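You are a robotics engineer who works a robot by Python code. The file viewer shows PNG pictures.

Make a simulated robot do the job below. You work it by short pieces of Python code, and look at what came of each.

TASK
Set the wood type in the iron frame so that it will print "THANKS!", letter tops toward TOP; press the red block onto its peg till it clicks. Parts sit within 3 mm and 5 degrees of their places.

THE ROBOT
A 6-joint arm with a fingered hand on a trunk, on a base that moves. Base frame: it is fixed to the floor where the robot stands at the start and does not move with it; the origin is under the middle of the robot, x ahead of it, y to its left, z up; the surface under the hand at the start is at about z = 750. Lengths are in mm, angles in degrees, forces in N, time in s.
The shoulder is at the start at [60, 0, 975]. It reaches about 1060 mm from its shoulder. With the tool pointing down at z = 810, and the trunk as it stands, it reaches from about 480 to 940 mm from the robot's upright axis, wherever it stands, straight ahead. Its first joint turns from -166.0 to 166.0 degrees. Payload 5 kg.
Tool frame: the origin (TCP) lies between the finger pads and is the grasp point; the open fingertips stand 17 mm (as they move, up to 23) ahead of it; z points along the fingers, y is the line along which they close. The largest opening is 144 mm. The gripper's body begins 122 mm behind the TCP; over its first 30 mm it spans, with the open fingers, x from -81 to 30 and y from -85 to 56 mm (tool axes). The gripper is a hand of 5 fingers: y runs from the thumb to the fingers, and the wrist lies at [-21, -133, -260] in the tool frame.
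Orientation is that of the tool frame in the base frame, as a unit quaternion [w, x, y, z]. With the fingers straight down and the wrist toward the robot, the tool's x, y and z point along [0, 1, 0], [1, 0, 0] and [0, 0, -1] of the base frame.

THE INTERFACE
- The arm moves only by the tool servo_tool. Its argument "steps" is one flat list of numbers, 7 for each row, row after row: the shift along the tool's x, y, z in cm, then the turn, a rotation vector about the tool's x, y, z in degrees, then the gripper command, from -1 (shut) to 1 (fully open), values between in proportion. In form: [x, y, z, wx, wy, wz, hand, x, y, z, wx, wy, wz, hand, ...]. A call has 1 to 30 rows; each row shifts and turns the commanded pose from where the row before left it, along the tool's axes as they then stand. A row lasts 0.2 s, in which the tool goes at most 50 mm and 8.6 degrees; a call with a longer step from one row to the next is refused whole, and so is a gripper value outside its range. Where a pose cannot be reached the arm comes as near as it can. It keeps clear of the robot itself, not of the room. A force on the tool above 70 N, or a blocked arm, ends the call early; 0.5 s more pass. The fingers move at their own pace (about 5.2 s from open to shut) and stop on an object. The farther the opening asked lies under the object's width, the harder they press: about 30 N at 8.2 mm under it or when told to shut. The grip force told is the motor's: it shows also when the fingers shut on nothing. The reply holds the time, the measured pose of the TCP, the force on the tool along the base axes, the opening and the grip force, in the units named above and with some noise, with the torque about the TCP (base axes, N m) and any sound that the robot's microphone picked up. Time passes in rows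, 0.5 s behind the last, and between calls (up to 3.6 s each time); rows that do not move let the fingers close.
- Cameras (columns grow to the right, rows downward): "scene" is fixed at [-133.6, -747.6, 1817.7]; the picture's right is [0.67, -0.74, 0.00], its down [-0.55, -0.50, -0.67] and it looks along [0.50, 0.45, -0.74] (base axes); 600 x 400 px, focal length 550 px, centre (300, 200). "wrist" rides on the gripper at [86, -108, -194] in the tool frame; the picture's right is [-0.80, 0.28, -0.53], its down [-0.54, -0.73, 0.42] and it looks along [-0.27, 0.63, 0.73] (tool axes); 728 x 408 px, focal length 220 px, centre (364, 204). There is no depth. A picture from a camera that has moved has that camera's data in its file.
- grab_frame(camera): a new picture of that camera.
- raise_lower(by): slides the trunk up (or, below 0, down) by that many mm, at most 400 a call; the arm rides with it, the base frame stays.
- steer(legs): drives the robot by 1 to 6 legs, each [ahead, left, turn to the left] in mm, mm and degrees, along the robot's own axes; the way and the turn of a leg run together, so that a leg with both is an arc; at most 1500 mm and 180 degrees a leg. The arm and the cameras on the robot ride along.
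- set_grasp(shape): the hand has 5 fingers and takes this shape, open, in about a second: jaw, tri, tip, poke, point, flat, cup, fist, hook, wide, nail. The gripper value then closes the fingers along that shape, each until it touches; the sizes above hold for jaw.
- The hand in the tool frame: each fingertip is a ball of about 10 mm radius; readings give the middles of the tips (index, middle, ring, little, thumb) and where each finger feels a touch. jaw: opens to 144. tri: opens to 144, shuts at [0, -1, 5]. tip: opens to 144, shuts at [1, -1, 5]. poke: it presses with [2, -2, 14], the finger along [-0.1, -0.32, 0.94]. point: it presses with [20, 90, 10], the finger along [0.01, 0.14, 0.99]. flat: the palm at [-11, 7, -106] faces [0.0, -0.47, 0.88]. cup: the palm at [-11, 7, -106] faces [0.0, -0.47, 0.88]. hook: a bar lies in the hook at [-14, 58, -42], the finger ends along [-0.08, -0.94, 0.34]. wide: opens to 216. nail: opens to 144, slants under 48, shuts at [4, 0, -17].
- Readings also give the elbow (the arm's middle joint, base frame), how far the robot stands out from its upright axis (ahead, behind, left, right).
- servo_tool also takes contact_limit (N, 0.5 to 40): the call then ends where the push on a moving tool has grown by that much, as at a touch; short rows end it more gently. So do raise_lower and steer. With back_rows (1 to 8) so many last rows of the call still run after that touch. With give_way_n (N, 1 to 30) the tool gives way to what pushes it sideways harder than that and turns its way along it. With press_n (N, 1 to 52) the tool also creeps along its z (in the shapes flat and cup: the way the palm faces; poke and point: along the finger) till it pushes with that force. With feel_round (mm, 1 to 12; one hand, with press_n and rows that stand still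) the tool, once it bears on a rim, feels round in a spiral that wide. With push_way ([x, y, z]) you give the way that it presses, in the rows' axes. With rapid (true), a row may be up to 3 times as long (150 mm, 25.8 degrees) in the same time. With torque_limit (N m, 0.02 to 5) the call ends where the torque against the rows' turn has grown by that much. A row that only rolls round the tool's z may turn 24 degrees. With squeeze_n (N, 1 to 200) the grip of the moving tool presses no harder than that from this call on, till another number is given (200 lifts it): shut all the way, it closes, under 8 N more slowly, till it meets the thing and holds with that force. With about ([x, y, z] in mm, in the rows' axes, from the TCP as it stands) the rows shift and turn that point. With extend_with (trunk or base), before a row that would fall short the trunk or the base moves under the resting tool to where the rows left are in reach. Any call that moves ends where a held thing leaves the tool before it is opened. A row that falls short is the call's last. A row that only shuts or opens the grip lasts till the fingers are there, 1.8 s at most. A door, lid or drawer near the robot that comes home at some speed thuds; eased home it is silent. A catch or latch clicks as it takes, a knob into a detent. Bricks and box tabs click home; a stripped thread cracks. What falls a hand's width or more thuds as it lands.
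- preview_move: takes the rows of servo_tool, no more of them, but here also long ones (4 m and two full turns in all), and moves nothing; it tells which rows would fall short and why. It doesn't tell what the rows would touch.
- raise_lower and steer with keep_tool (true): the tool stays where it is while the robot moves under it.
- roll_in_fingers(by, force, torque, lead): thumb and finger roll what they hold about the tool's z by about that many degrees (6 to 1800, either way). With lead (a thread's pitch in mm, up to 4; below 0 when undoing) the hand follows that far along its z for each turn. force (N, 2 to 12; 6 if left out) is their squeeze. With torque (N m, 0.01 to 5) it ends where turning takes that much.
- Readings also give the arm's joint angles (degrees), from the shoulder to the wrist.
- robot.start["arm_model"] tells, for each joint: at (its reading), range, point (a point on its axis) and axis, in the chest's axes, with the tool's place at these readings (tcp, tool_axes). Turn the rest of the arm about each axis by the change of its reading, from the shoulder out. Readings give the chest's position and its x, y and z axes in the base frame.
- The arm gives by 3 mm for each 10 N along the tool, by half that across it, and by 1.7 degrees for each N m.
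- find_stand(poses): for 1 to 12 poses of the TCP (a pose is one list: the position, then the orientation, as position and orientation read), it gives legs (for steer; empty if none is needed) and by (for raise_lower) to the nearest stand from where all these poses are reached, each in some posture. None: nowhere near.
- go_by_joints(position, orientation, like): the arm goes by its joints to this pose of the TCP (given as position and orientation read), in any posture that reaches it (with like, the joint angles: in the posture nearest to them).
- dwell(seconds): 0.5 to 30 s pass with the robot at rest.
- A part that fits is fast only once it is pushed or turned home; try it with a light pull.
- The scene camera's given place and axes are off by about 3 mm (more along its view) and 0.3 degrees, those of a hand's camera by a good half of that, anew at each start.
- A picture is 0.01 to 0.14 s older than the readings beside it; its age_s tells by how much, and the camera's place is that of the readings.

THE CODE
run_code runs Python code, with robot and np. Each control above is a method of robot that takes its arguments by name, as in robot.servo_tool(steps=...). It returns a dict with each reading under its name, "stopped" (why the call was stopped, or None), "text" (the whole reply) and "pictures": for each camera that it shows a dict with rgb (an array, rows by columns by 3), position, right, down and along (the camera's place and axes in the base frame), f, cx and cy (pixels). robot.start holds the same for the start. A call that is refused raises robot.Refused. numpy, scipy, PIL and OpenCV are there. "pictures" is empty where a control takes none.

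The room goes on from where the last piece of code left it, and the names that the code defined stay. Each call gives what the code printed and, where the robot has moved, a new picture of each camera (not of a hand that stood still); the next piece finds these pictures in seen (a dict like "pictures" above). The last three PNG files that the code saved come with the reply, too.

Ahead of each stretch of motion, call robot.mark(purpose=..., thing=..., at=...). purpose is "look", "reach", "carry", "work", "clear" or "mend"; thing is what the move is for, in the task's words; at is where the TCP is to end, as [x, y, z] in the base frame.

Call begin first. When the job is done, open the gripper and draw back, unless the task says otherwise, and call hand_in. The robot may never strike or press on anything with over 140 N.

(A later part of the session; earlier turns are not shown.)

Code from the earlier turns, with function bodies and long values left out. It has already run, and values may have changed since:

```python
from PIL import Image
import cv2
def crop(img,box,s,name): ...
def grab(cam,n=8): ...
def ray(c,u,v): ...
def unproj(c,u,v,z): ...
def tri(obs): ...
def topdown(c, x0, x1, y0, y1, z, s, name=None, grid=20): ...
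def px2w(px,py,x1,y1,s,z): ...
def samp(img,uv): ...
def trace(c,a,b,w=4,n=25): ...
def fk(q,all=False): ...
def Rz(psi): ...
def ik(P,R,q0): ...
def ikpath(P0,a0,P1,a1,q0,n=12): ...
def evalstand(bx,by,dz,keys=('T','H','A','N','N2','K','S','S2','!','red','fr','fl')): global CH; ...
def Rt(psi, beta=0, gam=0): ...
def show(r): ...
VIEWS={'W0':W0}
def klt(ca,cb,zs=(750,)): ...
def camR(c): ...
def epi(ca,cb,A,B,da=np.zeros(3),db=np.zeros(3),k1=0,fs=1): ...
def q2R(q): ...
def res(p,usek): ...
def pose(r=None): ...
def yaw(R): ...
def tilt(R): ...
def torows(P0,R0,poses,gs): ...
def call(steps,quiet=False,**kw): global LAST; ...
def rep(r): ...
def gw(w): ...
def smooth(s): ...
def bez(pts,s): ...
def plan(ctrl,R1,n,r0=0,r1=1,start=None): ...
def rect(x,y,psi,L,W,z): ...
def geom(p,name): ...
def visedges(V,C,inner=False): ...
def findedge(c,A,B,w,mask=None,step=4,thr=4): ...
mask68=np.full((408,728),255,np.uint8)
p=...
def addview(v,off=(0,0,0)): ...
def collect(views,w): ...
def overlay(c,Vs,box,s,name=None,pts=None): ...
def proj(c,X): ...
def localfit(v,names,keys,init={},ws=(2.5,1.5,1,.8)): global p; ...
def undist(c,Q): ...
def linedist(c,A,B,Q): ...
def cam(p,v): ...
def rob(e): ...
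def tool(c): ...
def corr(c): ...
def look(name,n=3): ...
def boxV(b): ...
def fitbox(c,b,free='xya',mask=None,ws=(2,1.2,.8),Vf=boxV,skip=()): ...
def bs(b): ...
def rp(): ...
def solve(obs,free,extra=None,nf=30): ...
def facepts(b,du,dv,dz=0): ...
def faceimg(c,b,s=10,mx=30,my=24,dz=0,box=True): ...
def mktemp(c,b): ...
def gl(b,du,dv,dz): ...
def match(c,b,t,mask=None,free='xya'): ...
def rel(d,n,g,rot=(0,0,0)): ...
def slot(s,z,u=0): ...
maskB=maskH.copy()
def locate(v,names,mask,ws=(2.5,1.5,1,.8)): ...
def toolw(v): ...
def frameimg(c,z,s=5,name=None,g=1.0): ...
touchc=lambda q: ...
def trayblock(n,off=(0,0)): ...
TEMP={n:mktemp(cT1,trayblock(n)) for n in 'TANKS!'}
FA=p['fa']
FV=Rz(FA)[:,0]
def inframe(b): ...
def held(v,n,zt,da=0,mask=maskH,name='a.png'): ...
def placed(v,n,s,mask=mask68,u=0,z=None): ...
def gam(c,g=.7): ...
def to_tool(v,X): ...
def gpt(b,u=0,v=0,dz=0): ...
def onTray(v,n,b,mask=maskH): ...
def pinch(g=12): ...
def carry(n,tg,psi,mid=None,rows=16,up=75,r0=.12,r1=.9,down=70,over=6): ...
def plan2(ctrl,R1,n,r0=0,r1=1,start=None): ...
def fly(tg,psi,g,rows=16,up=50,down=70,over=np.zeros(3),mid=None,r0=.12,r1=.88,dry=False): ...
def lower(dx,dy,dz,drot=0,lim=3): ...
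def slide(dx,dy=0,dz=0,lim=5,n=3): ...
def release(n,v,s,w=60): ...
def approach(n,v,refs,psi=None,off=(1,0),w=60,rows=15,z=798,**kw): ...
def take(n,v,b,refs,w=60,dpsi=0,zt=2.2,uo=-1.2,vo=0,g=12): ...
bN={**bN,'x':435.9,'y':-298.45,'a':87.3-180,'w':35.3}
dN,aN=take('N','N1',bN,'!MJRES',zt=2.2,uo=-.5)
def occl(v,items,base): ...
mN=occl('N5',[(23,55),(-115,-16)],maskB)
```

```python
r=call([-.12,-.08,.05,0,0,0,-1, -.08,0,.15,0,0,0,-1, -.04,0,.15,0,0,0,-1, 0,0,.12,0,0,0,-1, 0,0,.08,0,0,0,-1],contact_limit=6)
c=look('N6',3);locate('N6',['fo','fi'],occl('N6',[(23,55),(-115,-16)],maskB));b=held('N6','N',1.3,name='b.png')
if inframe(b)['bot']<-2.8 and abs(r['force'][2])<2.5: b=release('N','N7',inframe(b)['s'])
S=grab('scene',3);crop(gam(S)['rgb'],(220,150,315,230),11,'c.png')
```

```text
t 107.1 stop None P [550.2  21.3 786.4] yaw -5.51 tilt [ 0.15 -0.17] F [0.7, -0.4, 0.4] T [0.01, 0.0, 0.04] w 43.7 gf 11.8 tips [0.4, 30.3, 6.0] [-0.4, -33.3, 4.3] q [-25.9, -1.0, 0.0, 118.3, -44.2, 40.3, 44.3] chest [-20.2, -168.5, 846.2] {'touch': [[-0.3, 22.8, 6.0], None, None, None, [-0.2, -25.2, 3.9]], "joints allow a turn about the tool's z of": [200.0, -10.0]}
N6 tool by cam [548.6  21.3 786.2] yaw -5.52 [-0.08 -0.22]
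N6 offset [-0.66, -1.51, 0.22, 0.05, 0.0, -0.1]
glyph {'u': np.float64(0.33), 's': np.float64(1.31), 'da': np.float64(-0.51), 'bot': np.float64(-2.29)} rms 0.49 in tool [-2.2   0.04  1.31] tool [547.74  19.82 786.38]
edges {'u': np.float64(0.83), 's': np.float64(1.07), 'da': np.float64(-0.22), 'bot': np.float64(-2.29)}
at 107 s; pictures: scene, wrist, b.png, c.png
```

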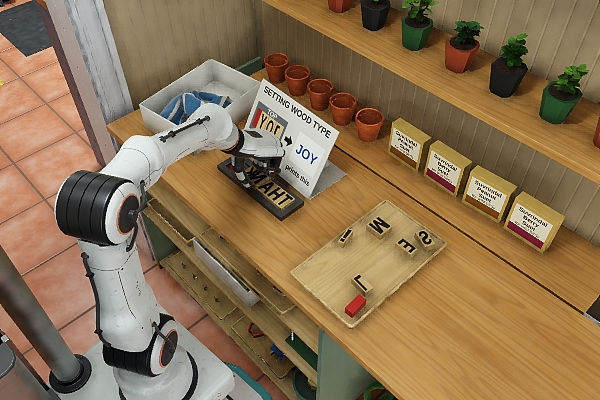

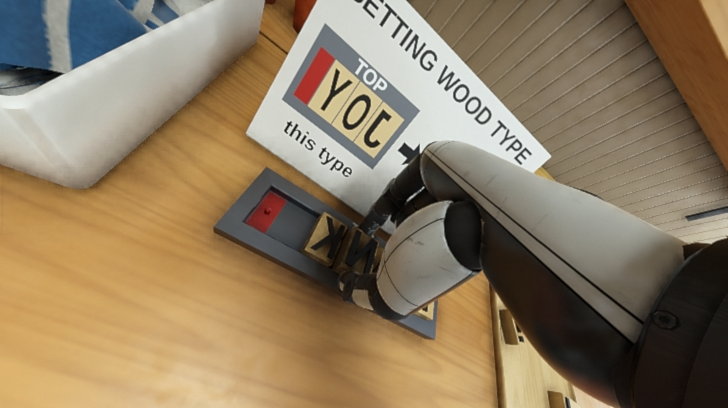

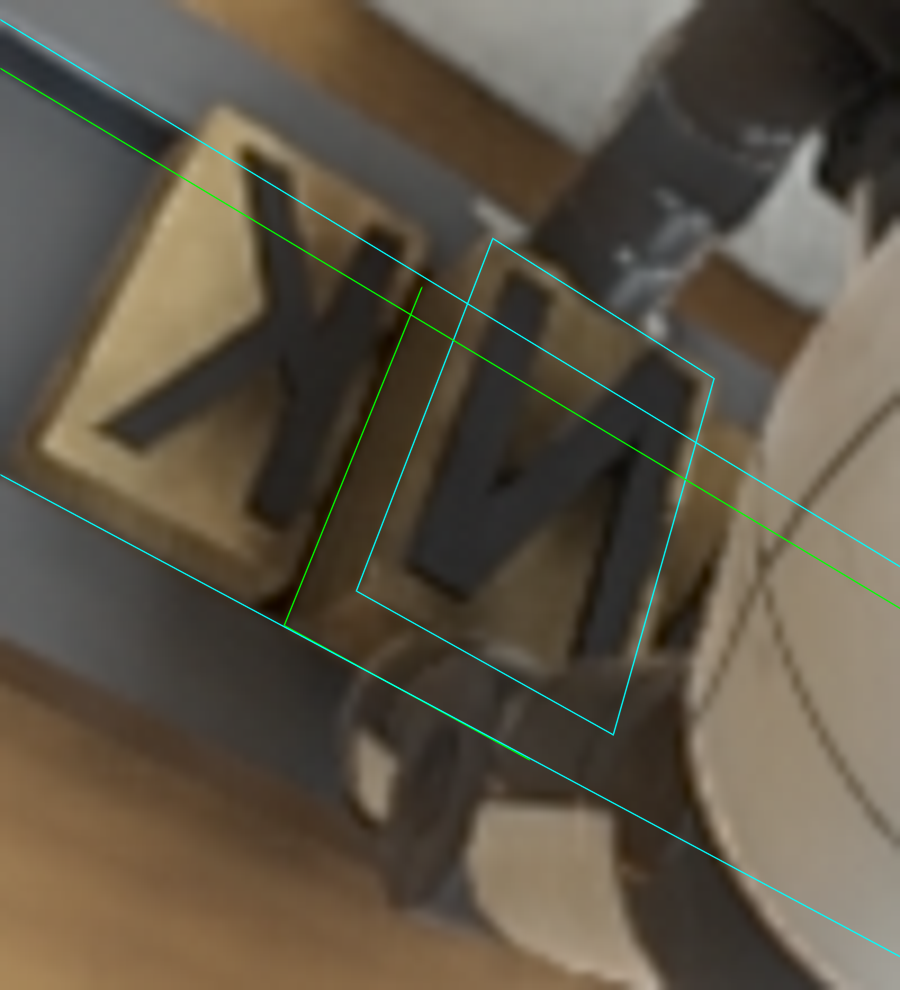

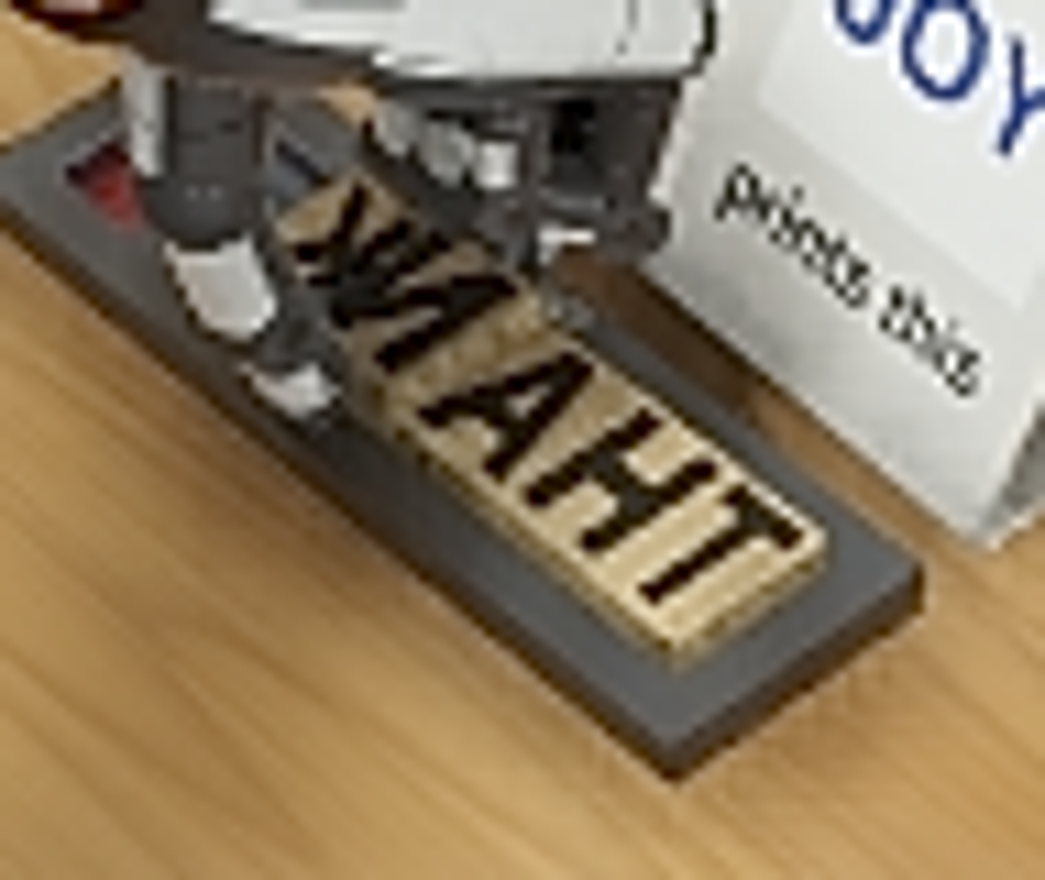

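```python
r=call([0,.03,.08,0,0,0,-1, 0,0,.08,0,0,0,-1],contact_limit=5)
b=release('N','N7',1.3)
S=grab('scene',3);crop(gam(S)['rgb'],(220,150,315,230),11,'c.png')
```

```text
t 107.8 stop None P [548.5  21.  785.7] yaw -5.51 tilt [ 0.15 -0.17] F [2.5, 0.4, 2.4] T [-0.01, 0.03, -0.03] w 43.6 gf 12.2 tips [0.6, 31.3, 5.8] [-0.4, -33.3, 4.3] q [-25.9, -0.9, 0.0, 118.3, -44.2, 40.2, 44.5] chest [-20.2, -168.5, 846.2] {'touch': [[0.0, 24.2, 6.0], None, None, None, [-0.4, -23.6, 3.3]], "joints allow a turn about the tool's z of": [200.0, -10.0]}
t 109.3 stop None P [547.8  19.9 784. ] yaw -5.51 tilt [-0.01 -0.16] F [-0.3, 0.7, 0.2] T [-0.01, 0.0, 0.01] w 61.8 gf 0.0 tips [-0.2, 41.4, 4.4] [0.4, -41.1, 3.6] q [-25.9, -0.9, 0.0, 118.5, -44.3, 40.1, 44.6] chest [-20.2, -168.5, 846.1] {'mean force': [0.55, 0.06, 0.86], "joints allow a turn about the tool's z of": [200.0, -10.0]}
N7 tool by cam [546.9  20.2 783.5] yaw -5.58 [ 0.05 -0.17]
N7 offset [0.3, -0.5, 0.67, 0.03, -0.02, -0.02]
N {'u': 0.72, 's': 2.68, 'da': -1.31, 'bot': -9.69} rms 0.39
edges {'u': np.float64(0.98), 's': np.float64(2.43), 'da': np.float64(-0.6), 'bot': np.float64(-9.69)}
at 109 s; pictures: scene, wrist, a.png, c.png
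```

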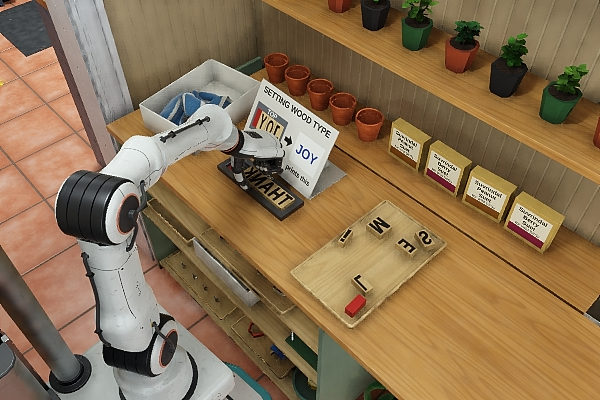

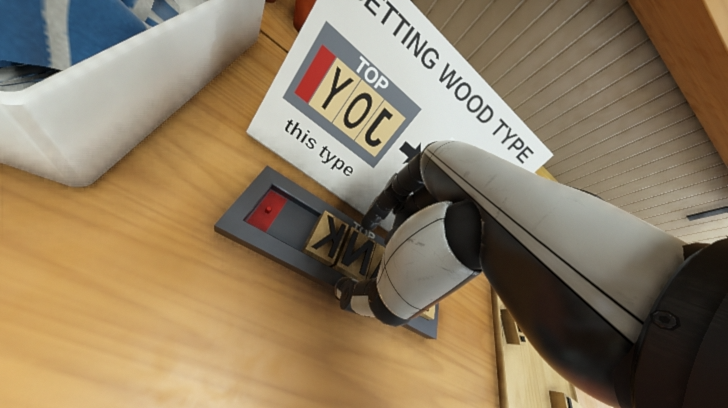

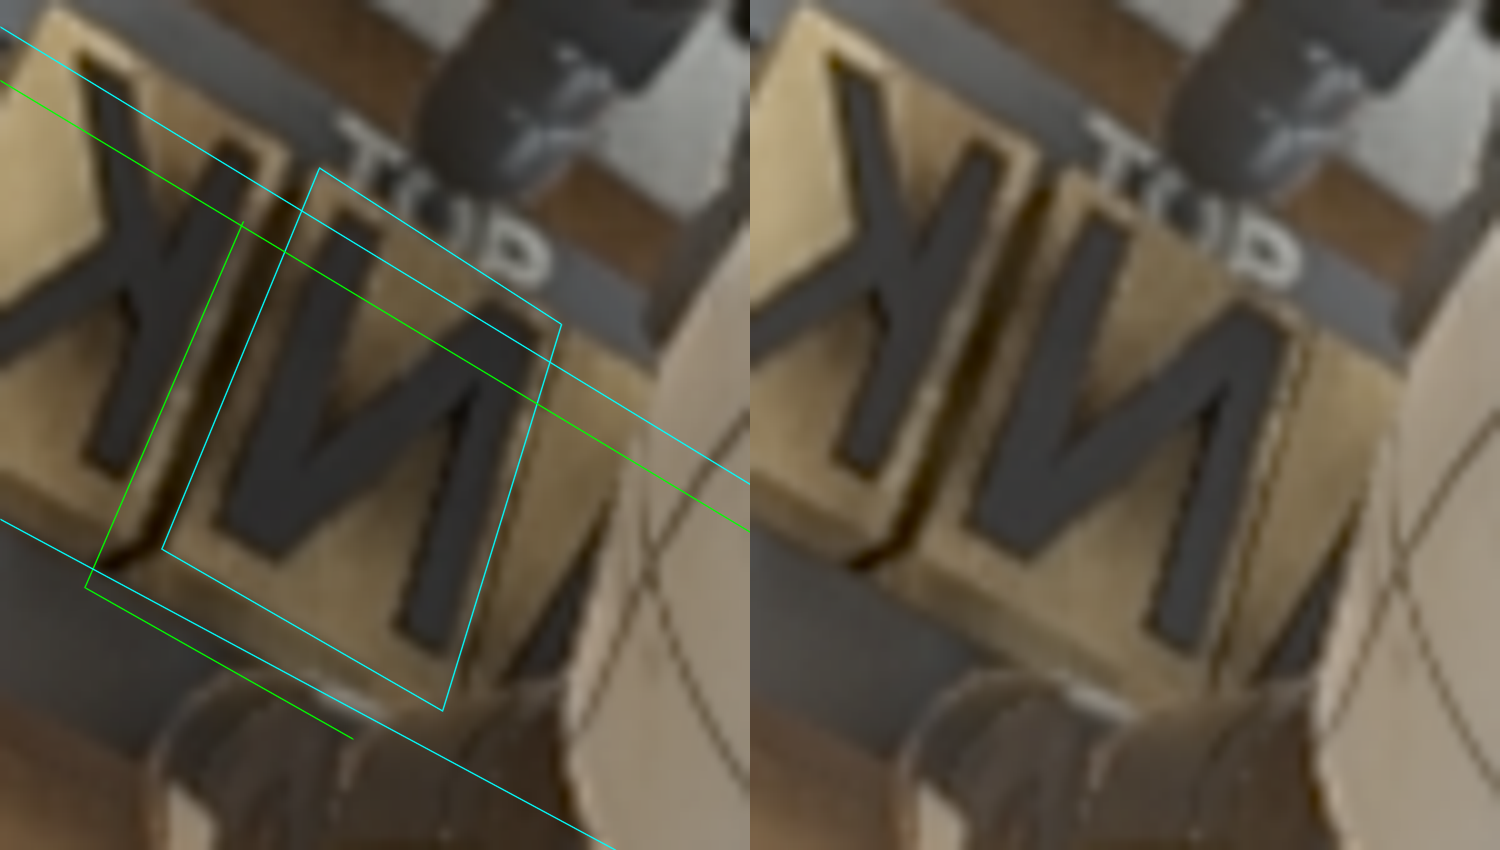

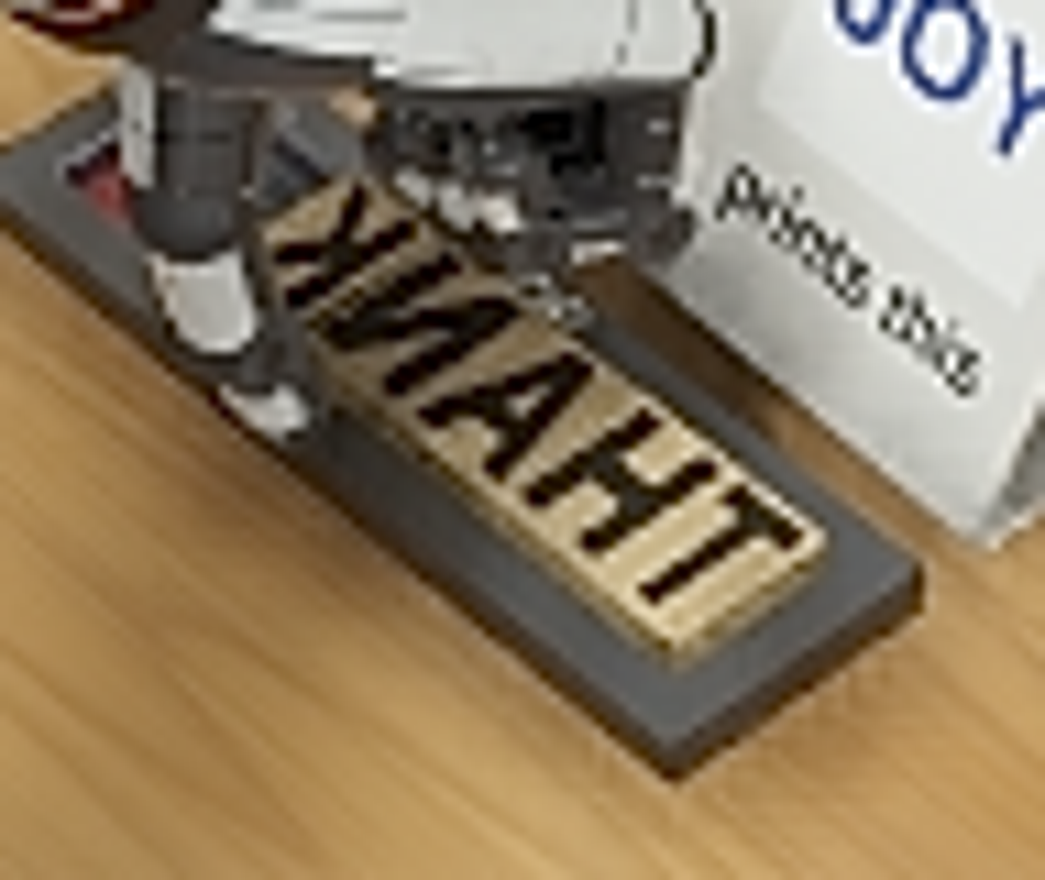

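```python
ims=[]
for v in ['T1','T4','T5']:
    a=faceimg(cam(p,v),trayblock('S'),s=14,mx=26,my=16,dz=1.0,box=False);ims.append(a)
g=np.mean([cv2.GaussianBlur(i[...,0].astype(np.float32),(0,0),2) for i in ims],0)
m=(g<75).astype(np.uint8);n_,lab=cv2.connectedComponents(m);m=(lab==lab[364,224]).astype(np.uint8);ys,xs=np.nonzero(m);mm=m[ys.min():ys.max()+1,xs.min():xs.max()+1]
ov=np.zeros((728,448,3),np.uint8);ov[60:60+mm.shape[0],60:60+mm.shape[1],0]=mm*255;ov[60:60+mm.shape[0],60:60+mm.shape[1],1]=mm[::-1,::-1]*255
Image.fromarray(np.hstack(ims[:2]+[ov])).save('a.png')
```

```text
at 109 s; pictures: a.png
```

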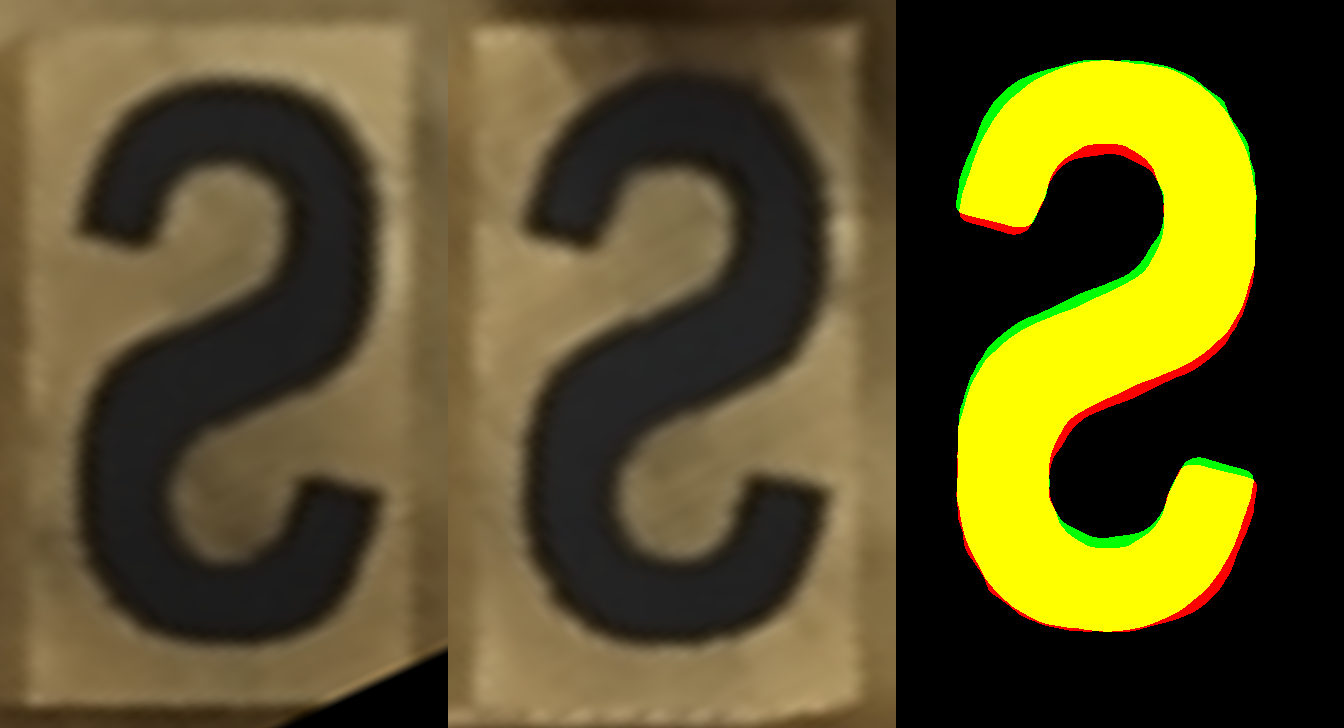

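```python
robot.mark(purpose='reach',thing='wood type S',at=[float(p['Sx']),float(p['Sy']),779.])
r=fly([p['Sx'],p['Sy'],798],p['Sa'],gw(60),rows=20,up=50,down=45,mid=[530,-290,840],r0=.2,r1=.9)
c=look('S1',3);locate('S1',list('!MJRES'),mask68,(2.5,1.5,1,.8));bS=onTray('S1','S',trayblock('S'),mask68)
print(bs(fitbox(cam(p,'S1'),bS,'xyaw',mask68,ws=(1,.8))))
overlay(gam(cam(p,'S1')),[(boxV(bS),False)]+[(geom(p,k),False) for k in '!MJRE'],(160,120,460,380),4,'a.png');
```

```text
first [[-0.0, -0.0, 2.0], [-0.0, -1.0, 8.0], [-0.0, -4.0, 18.0], [0.0, -17.0, 29.0]] last [[-10.0, 13.0, 19.0], [-3.0, 3.0, 12.0], [-0.0, 0.0, 5.0], [-0.0, 0.0, 1.0], [0.0, 0.0, 0.0]]
t 114.4 stop None P [ 675.  -420.4  800.9] yaw 62.71 tilt [0.25 0.06] F [-0.2, -1.1, -0.3] T [-0.01, 0.0, 0.01] w 61.8 gf 0.1 tips [-0.2, 41.4, 4.4] [0.4, -41.1, 3.6] q [32.7, 48.1, 0.0, 46.1, 1.8, 109.1, -132.0] chest [-18.6, -169.5, 846.5] {"joints allow a turn about the tool's z of": [200.0, -10.0]}
S1 tool by cam [ 673.5 -420.7  799.7] yaw 62.78 [ 0.05 -0.03]
S1 offset [0.68, 0.09, 0.05, 0.02, 0.18, -0.08]
S {'x': 674.07, 'y': -420.91, 'a': 62.71, 'w': 27.46, 'L': 48.4, 'z': 776.84, 'h': 18.4, 'rms': 0.3} in tool [-0.5   0.1  22.51] dyaw 0.01
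{'x': 673.84, 'y': -421.21, 'a': 62.96, 'w': 27.39, 'L': 48.4, 'z': 776.84, 'h': 18.4, 'rms': 0.3}
at 114 s; pictures: scene, wrist, a.png
```

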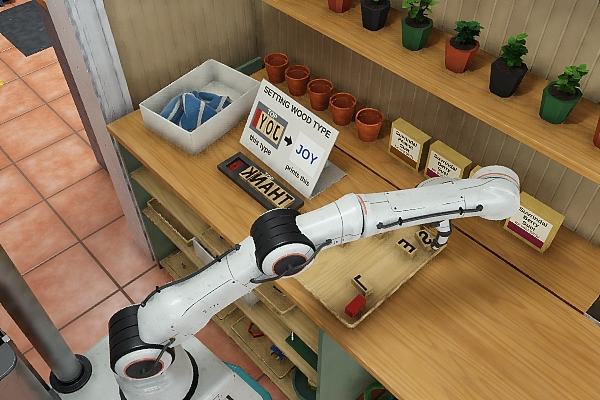

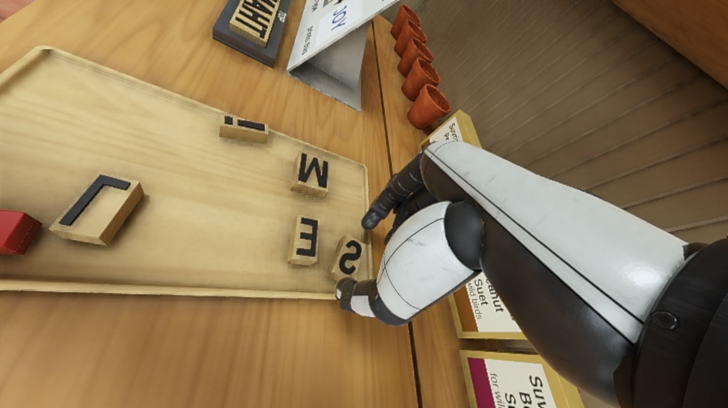

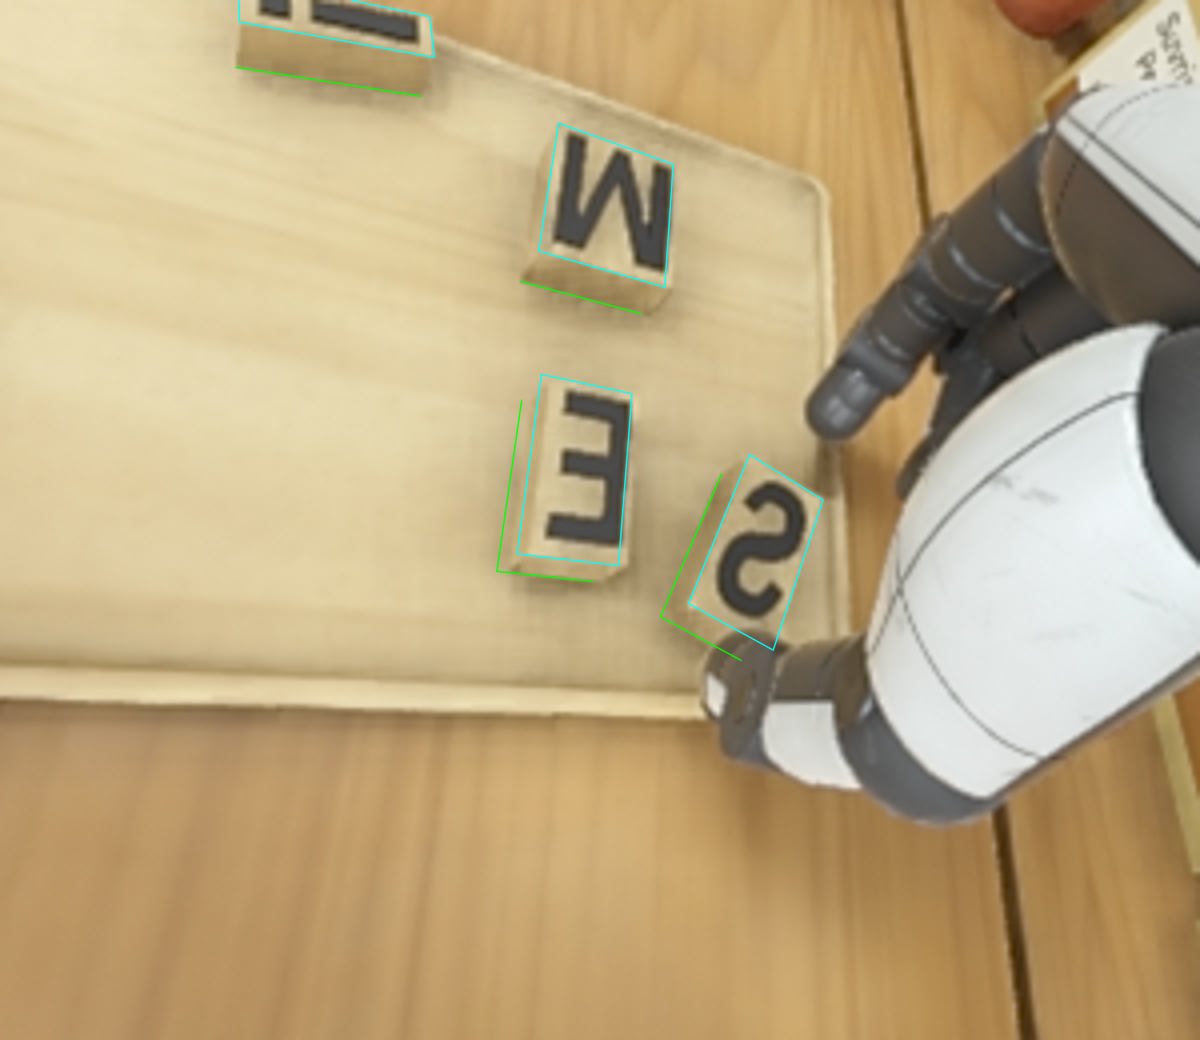

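```python
bS={**bS,'x':673.9,'y':-421.1,'a':62.85};TEMP['S']=mktemp(cam(p,'S1'),bS)
dS,aS=take('S','S1',bS,'!MJRE',zt=2.4,uo=-.3);print(dS,aS)
ztS=(VIEWS['S1b']['read']['position'][2]+VIEWS['S1c']['read']['position'][2]+tool(VIEWS['S1b'])[0][2]+tool(VIEWS['S1c'])[0][2])/4-p['z1'];print(ztS)
robot.mark(purpose='carry',thing='wood type S',at=[float(x) for x in slot(63.8-dS[0],785,1.2-dS[1])])
r=fly(slot(73-dS[0],793,1.2-dS[1]),FA,-1,rows=22,mid=[500,-270,840],over=FV*8,r1=.8)
c=look('S4',3);locate('S4',['fo','fi'],occl('S4',[(-115,55)],maskB));b=held('S4','S',ztS)
```

```text
t 115.9 stop None P [ 675.5 -421.2  779.4] yaw 62.71 tilt [ 0.11 -0.03] F [0.4, -0.2, 0.7] T [-0.01, -0.01, -0.02] w 61.8 gf 0.0 tips [-0.2, 41.4, 4.4] [0.4, -41.1, 3.6] q [32.7, 48.5, 0.0, 48.2, 3.2, 106.2, -132.1] chest [-18.5, -169.5, 846.4] {"joints allow a turn about the tool's z of": [80.0, -10.0]}
S1b tool by cam [ 674.9 -420.6  779.1] yaw 62.71 [-0.    0.12]
S1b offset [0.3, -1.06, -0.45, 0.08, 0.14, 0.03]
S {'x': 673.47, 'y': -421.16, 'a': 62.82, 'w': 27.46, 'L': 48.4, 'z': 776.84, 'h': 18.4, 'rms': 0.16} in tool [ 1.14 -0.42  1.6 ] dyaw 0.08
t 117.8 stop None P [ 675.5 -421.1  779.9] yaw 62.71 tilt [0.14 0.08] F [-0.4, -0.1, 0.6] T [0.01, -0.01, -0.01] w 43.5 gf 12.1 tips [-0.3, 31.9, 6.1] [0.4, -32.0, 5.2] q [32.7, 48.5, 0.0, 48.2, 3.3, 106.2, -132.1] chest [-18.5, -169.5, 846.5] {'mean force': [-0.06, 0.01, 0.11], 'touch': [[0.1, 25.8, 6.1], None, None, None, [-0.3, -22.9, 4.2]], "joints allow a turn about the tool's z of": [80.0, -10.0]}
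S1c tool by cam [ 674.8 -420.4  779.6] yaw 62.69 [0.04 0.16]
S1c offset [0.55, -1.17, -0.95, 0.1, 0.16, 0.01]
S {'x': 673.85, 'y': -419.75, 'a': 62.66, 'w': 27.46, 'L': 48.4, 'z': 776.84, 'h': 18.4, 'rms': 0.22} in tool [1.54 0.82 1.52] dyaw -0.05
[1.53701396 0.81679775 1.52490383] -0.04945221910384845
2.6517883756961282
first [[-0.0, 0.0, 2.0], [-0.0, 0.0, 7.0], [-2.0, 2.0, 16.0], [-7.0, 8.0, 27.0]] last [[-1.0, -13.0, 23.0], [-0.0, -3.0, 14.0], [-0.0, 0.0, 6.0], [0.0, 0.0, 2.0], [0.0, 0.0, 0.0]]
t 123.3 stop None P [551.3  86.6 791.1] yaw -4.30 tilt [-0.08  0.08] F [0.0, 0.5, 0.1] T [0.03, 0.0, 0.01] w 43.8 gf 12.1 tips [0.2, 31.8, 5.4] [-1.5, -31.7, 4.4] q [-32.9, 3.7, 0.0, 112.1, -47.1, 44.9, 48.6] chest [-19.4, -167.9, 845.4] {'touch': [[-1.0, 24.0, 4.5], None, None, None, [-0.6, -23.0, 3.9]], "joints allow a turn about the tool's z of": [130.0, -20.0]}
S4 tool by cam [550.6  88.2 791.1] yaw -4.20 [-0.11  0.12]
S4 offset [-1.06, -2.15, -1.01, -0.02, 0.05, -0.03]
glyph {'u': np.float64(-2.58), 's': np.float64(70.54), 'da': np.float64(1.95), 'bot': np.float64(0.01)} rms 0.47 in tool [0.98 1.11 2.65] tool [549.26  85.95 790.04]
edges {'u': np.float64(-2.49), 's': np.float64(69.8), 'da': np.float64(1.22), 'bot': np.float64(0.01)}
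at 123 s; pictures: scene, wrist, a.png
```

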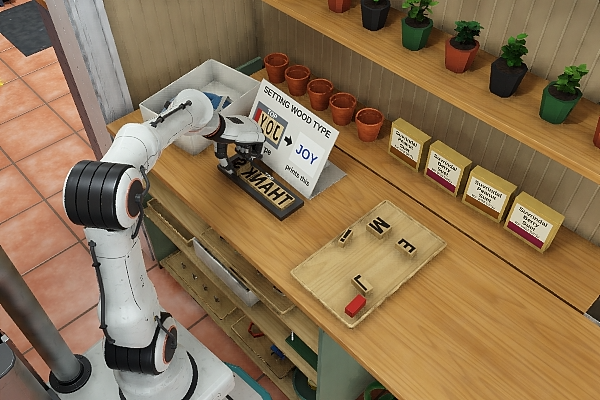

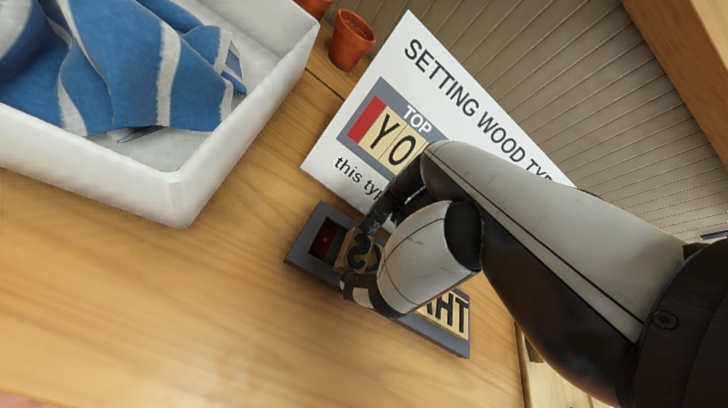

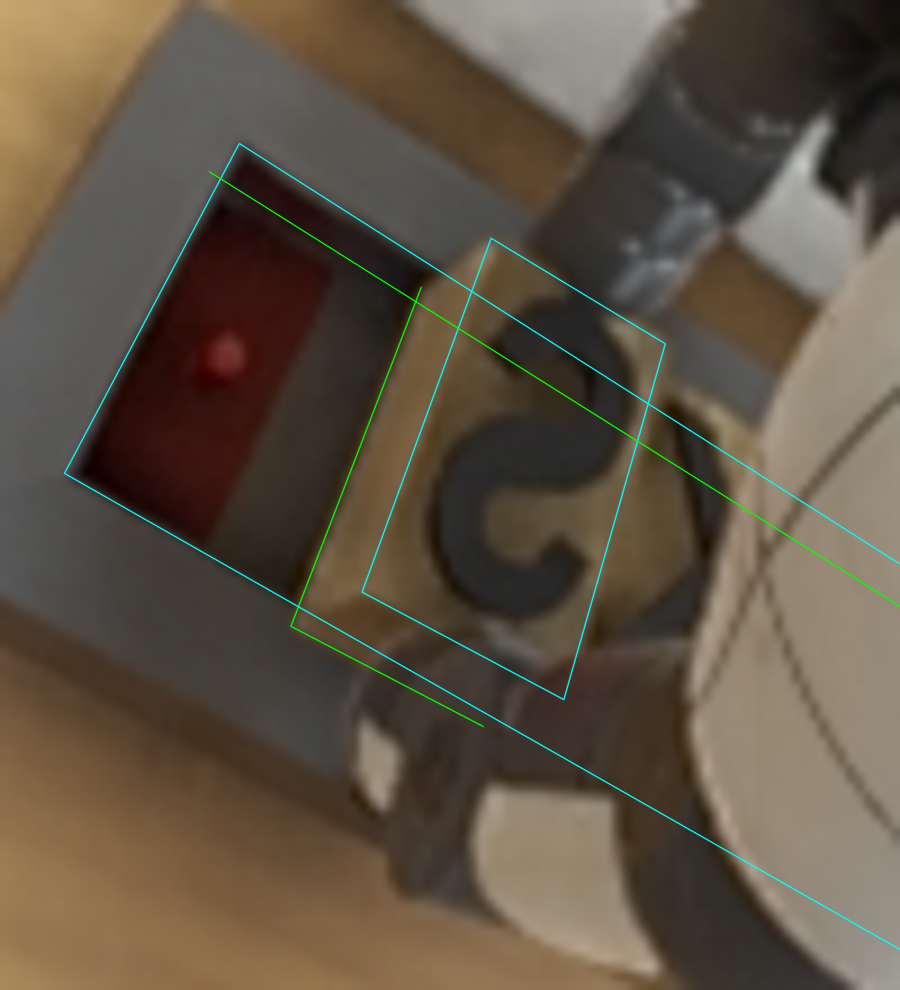

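```python
r=call([0,.2,-.02,0,0,.7,-1, 0,.14,0,0,0,.5,-1, 0,0,.05,0,0,0,-1]+[0,0,.125,0,0,0,-1]*4,contact_limit=5)
c=look('S5',3);locate('S5',['fo','fi'],occl('S5',[(-115,55)],maskB));b=held('S5','S',2.2)
```

```text
t 125.0 stop None P [554.   86.9 786.5] yaw -5.43 tilt [ 0.15 -0.33] F [0.7, -0.5, 0.5] T [-0.04, 0.01, 0.0] w 43.9 gf 11.5 tips [0.2, 31.8, 5.4] [-1.5, -31.7, 4.4] q [-33.1, 4.7, 0.0, 111.9, -48.9, 45.4, 51.0] chest [-19.3, -167.8, 845.4] {'touch': [[0.1, 23.7, 4.6], None, None, None, [-0.3, -24.4, 4.6]], "joints allow a turn about the tool's z of": [130.0, -20.0]}
S5 tool by cam [553.8  86.5 784.5] yaw -5.46 [ 0.11 -0.21]
S5 offset [-0.84, -1.78, 0.02, -0.1, 0.02, -0.04]
glyph {'u': np.float64(0.96), 's': np.float64(69.26), 'da': np.float64(1.07), 'bot': np.float64(-4.88)} rms 0.45 in tool [1.1  0.94 2.19] tool [552.81  84.29 784.68]
edges {'u': np.float64(1.27), 's': np.float64(68.59), 'da': np.float64(-0.56), 'bot': np.float64(-4.88)}
at 125 s; pictures: scene, wrist, a.png
```

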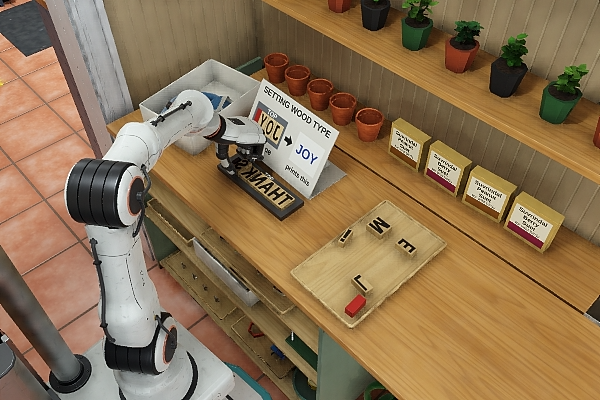

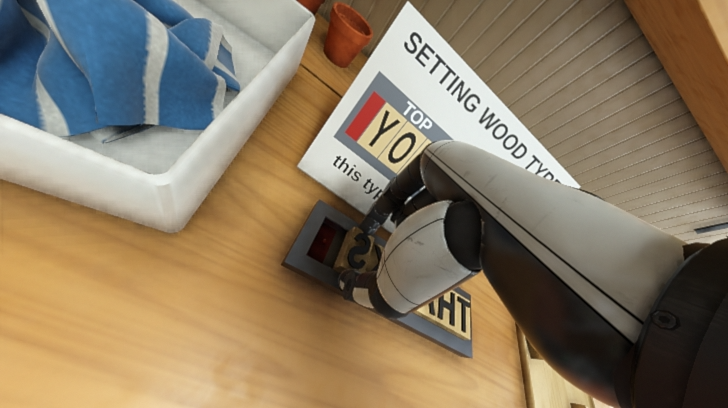

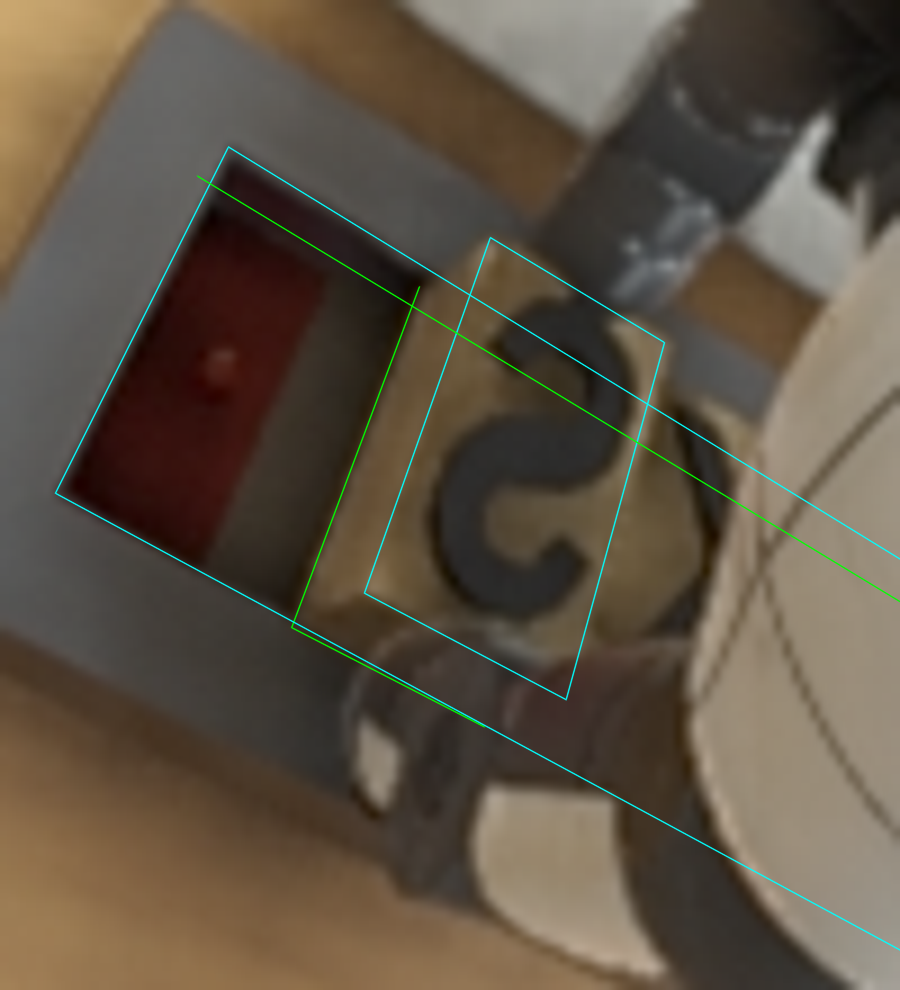

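```python
r=call([-.15,0,0,0,0,0,-1]*2+[-.1,0,0,0,0,0,-1]*4+[0,0,0,0,0,0,-1]*2,contact_limit=2.5)
c=look('S6',3);locate('S6',['fo','fi'],occl('S6',[(-115,55)],maskB));b=held('S6','S',2.2)
S=grab('scene',3);crop(gam(S)['rgb'],(210,145,315,230),10,'c.png')
```

```text
t 126.8 stop None P [553.3  78.9 784.9] yaw -5.43 tilt [ 0.23 -0.25] F [1.3, -0.4, -0.8] T [0.04, -0.02, 0.01] w 44.3 gf 12.4 tips [0.2, 31.8, 5.4] [0.3, -31.5, 3.8] q [-32.5, 3.9, 0.0, 112.8, -48.6, 44.8, 50.6] chest [-19.3, -167.8, 845.5] {'mean force': [1.88, 1.04, 0.06], 'touch': [[0.6, 24.6, 5.2], None, None, None, [0.8, -23.1, 4.7]], "joints allow a turn about the tool's z of": [130.0, -20.0]}
S6 tool by cam [551.6  80.2 786.4] yaw -5.42 [ 0.07 -0.17]
S6 offset [0.35, -2.36, -1.35, -0.01, 0.03, -0.03]
glyph {'u': np.float64(1.09), 's': np.float64(63.14), 'da': np.float64(-0.4), 'bot': np.float64(-4.53)} rms 0.44 in tool [1.59 1.49 2.19] tool [551.83  77.73 785.03]
edges {'u': np.float64(1.22), 's': np.float64(62.27), 'da': np.float64(-1.1), 'bot': np.float64(-4.53)}
at 127 s; pictures: scene, wrist, a.png, c.png
```

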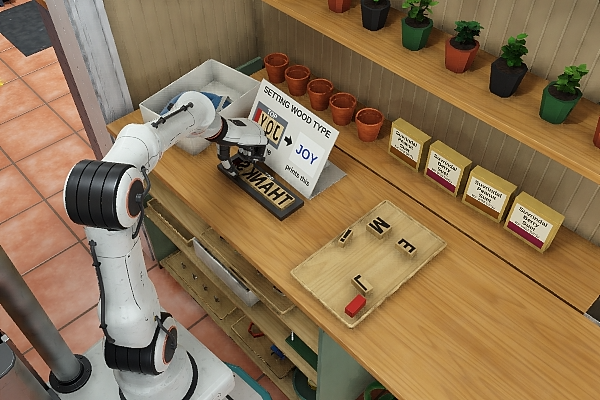

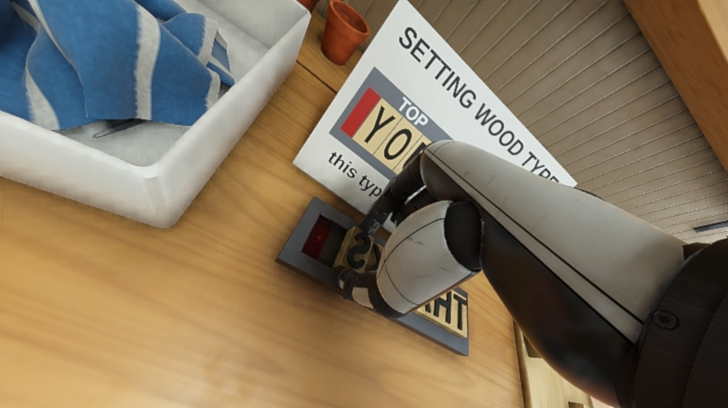

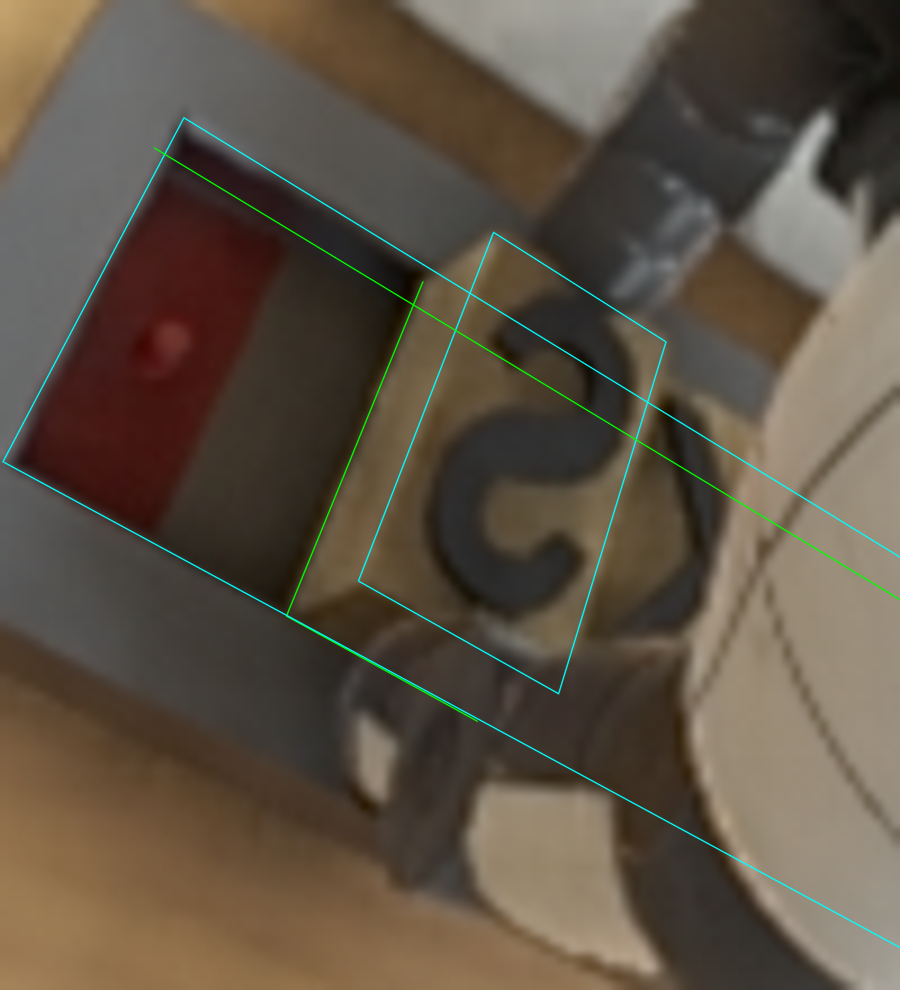

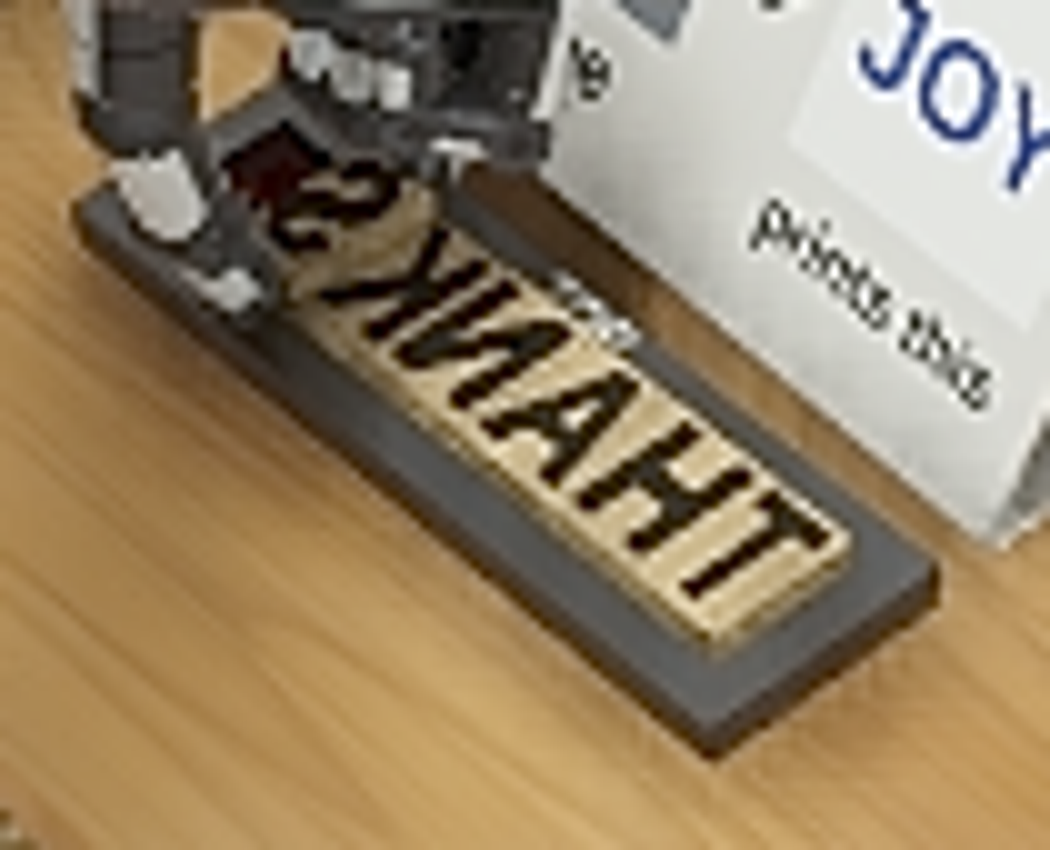

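```python
robot.mark(purpose='clear',thing='wood type S',at=[float(x) for x in pose()[0]])
r=call([0,0,0,0,0,0,gw(60)]);c=look('S7',4);locate('S7',['fo','fi'],occl('S7',[(-115,77)],mask68));b=placed('S7','S',63)
Image.fromarray(np.vstack([frameimg(cam(p,'S7'),z,g=.7) for z in (p['bz']+18.5,p['bz'])])).save('b.png')
if abs(inframe(b)['s']-63)<1.5 and abs(inframe(b)['u']-.7)<1.5:
    bX=approach('!','X1','MJRE',rows=17)
    print(bs(fitbox(cam(p,'X1'),bX,'xyaw',mask68,ws=(1,.8))))
```

```text
t 128.3 stop None P [552.8  78.8 784.9] yaw -5.43 tilt [ 0.15 -0.33] F [0.4, 0.4, 0.0] T [-0.02, 0.03, -0.01] w 60.0 gf 0.0 tips [0.4, 40.1, 6.0] [0.6, -41.0, 4.2] q [-32.5, 3.9, 0.0, 112.8, -48.5, 44.9, 50.5] chest [-19.4, -167.8, 845.4] {'mean force': [0.4, -0.04, -0.06], "joints allow a turn about the tool's z of": [130.0, -20.0]}
S7 tool by cam [551.1  80.1 786.4] yaw -5.44 [-0.   -0.18]
S7 offset [0.24, -2.45, -1.28, 0.01, 0.01, -0.01]
S {'u': 0.48, 's': 63.86, 'da': 0.27, 'bot': -9.69} rms 0.42
first [[-0.0, -0.0, 2.0], [-0.0, -1.0, 7.0], [-0.0, -7.0, 15.0], [-0.0, -23.0, 23.0]] last [[0.0, 25.0, 19.0], [0.0, 8.0, 13.0], [0.0, 1.0, 6.0], [0.0, 0.0, 2.0], [0.0, 0.0, 0.0]]
t 132.8 stop None P [ 550.6 -273.3  797.2] yaw 8.44 tilt [-0.16 -0.01] F [-0.4, -0.4, -0.1] T [0.0, -0.01, -0.01] w 60.2 gf 0.1 tips [0.4, 40.1, 6.0] [0.6, -41.0, 4.2] q [20.7, -2.7, 0.0, 118.5, 20.2, 40.6, -60.4] chest [-20.1, -170.6, 845.3] {"joints allow a turn about the tool's z of": [10.0, -90.0]}
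X1 tool by cam [ 550.7 -272.6  798. ] yaw 8.62 [-0.1   0.07]
X1 offset [1.67, 0.88, -0.35, 0.06, -0.07, 0.07]
! {'x': 556.61, 'y': -273.2, 'a': 8.09, 'w': 15.65, 'L': 48.4, 'z': 776.84, 'h': 18.4, 'rms': 0.38} in tool [-2.41  3.57 20.88] dyaw -0.61
{'x': 556.6, 'y': -273.45, 'a': 8.1, 'w': 16.42, 'L': 48.4, 'z': 776.84, 'h': 18.4, 'rms': 0.38}
at 133 s; pictures: scene, wrist, b.png, a.png
```

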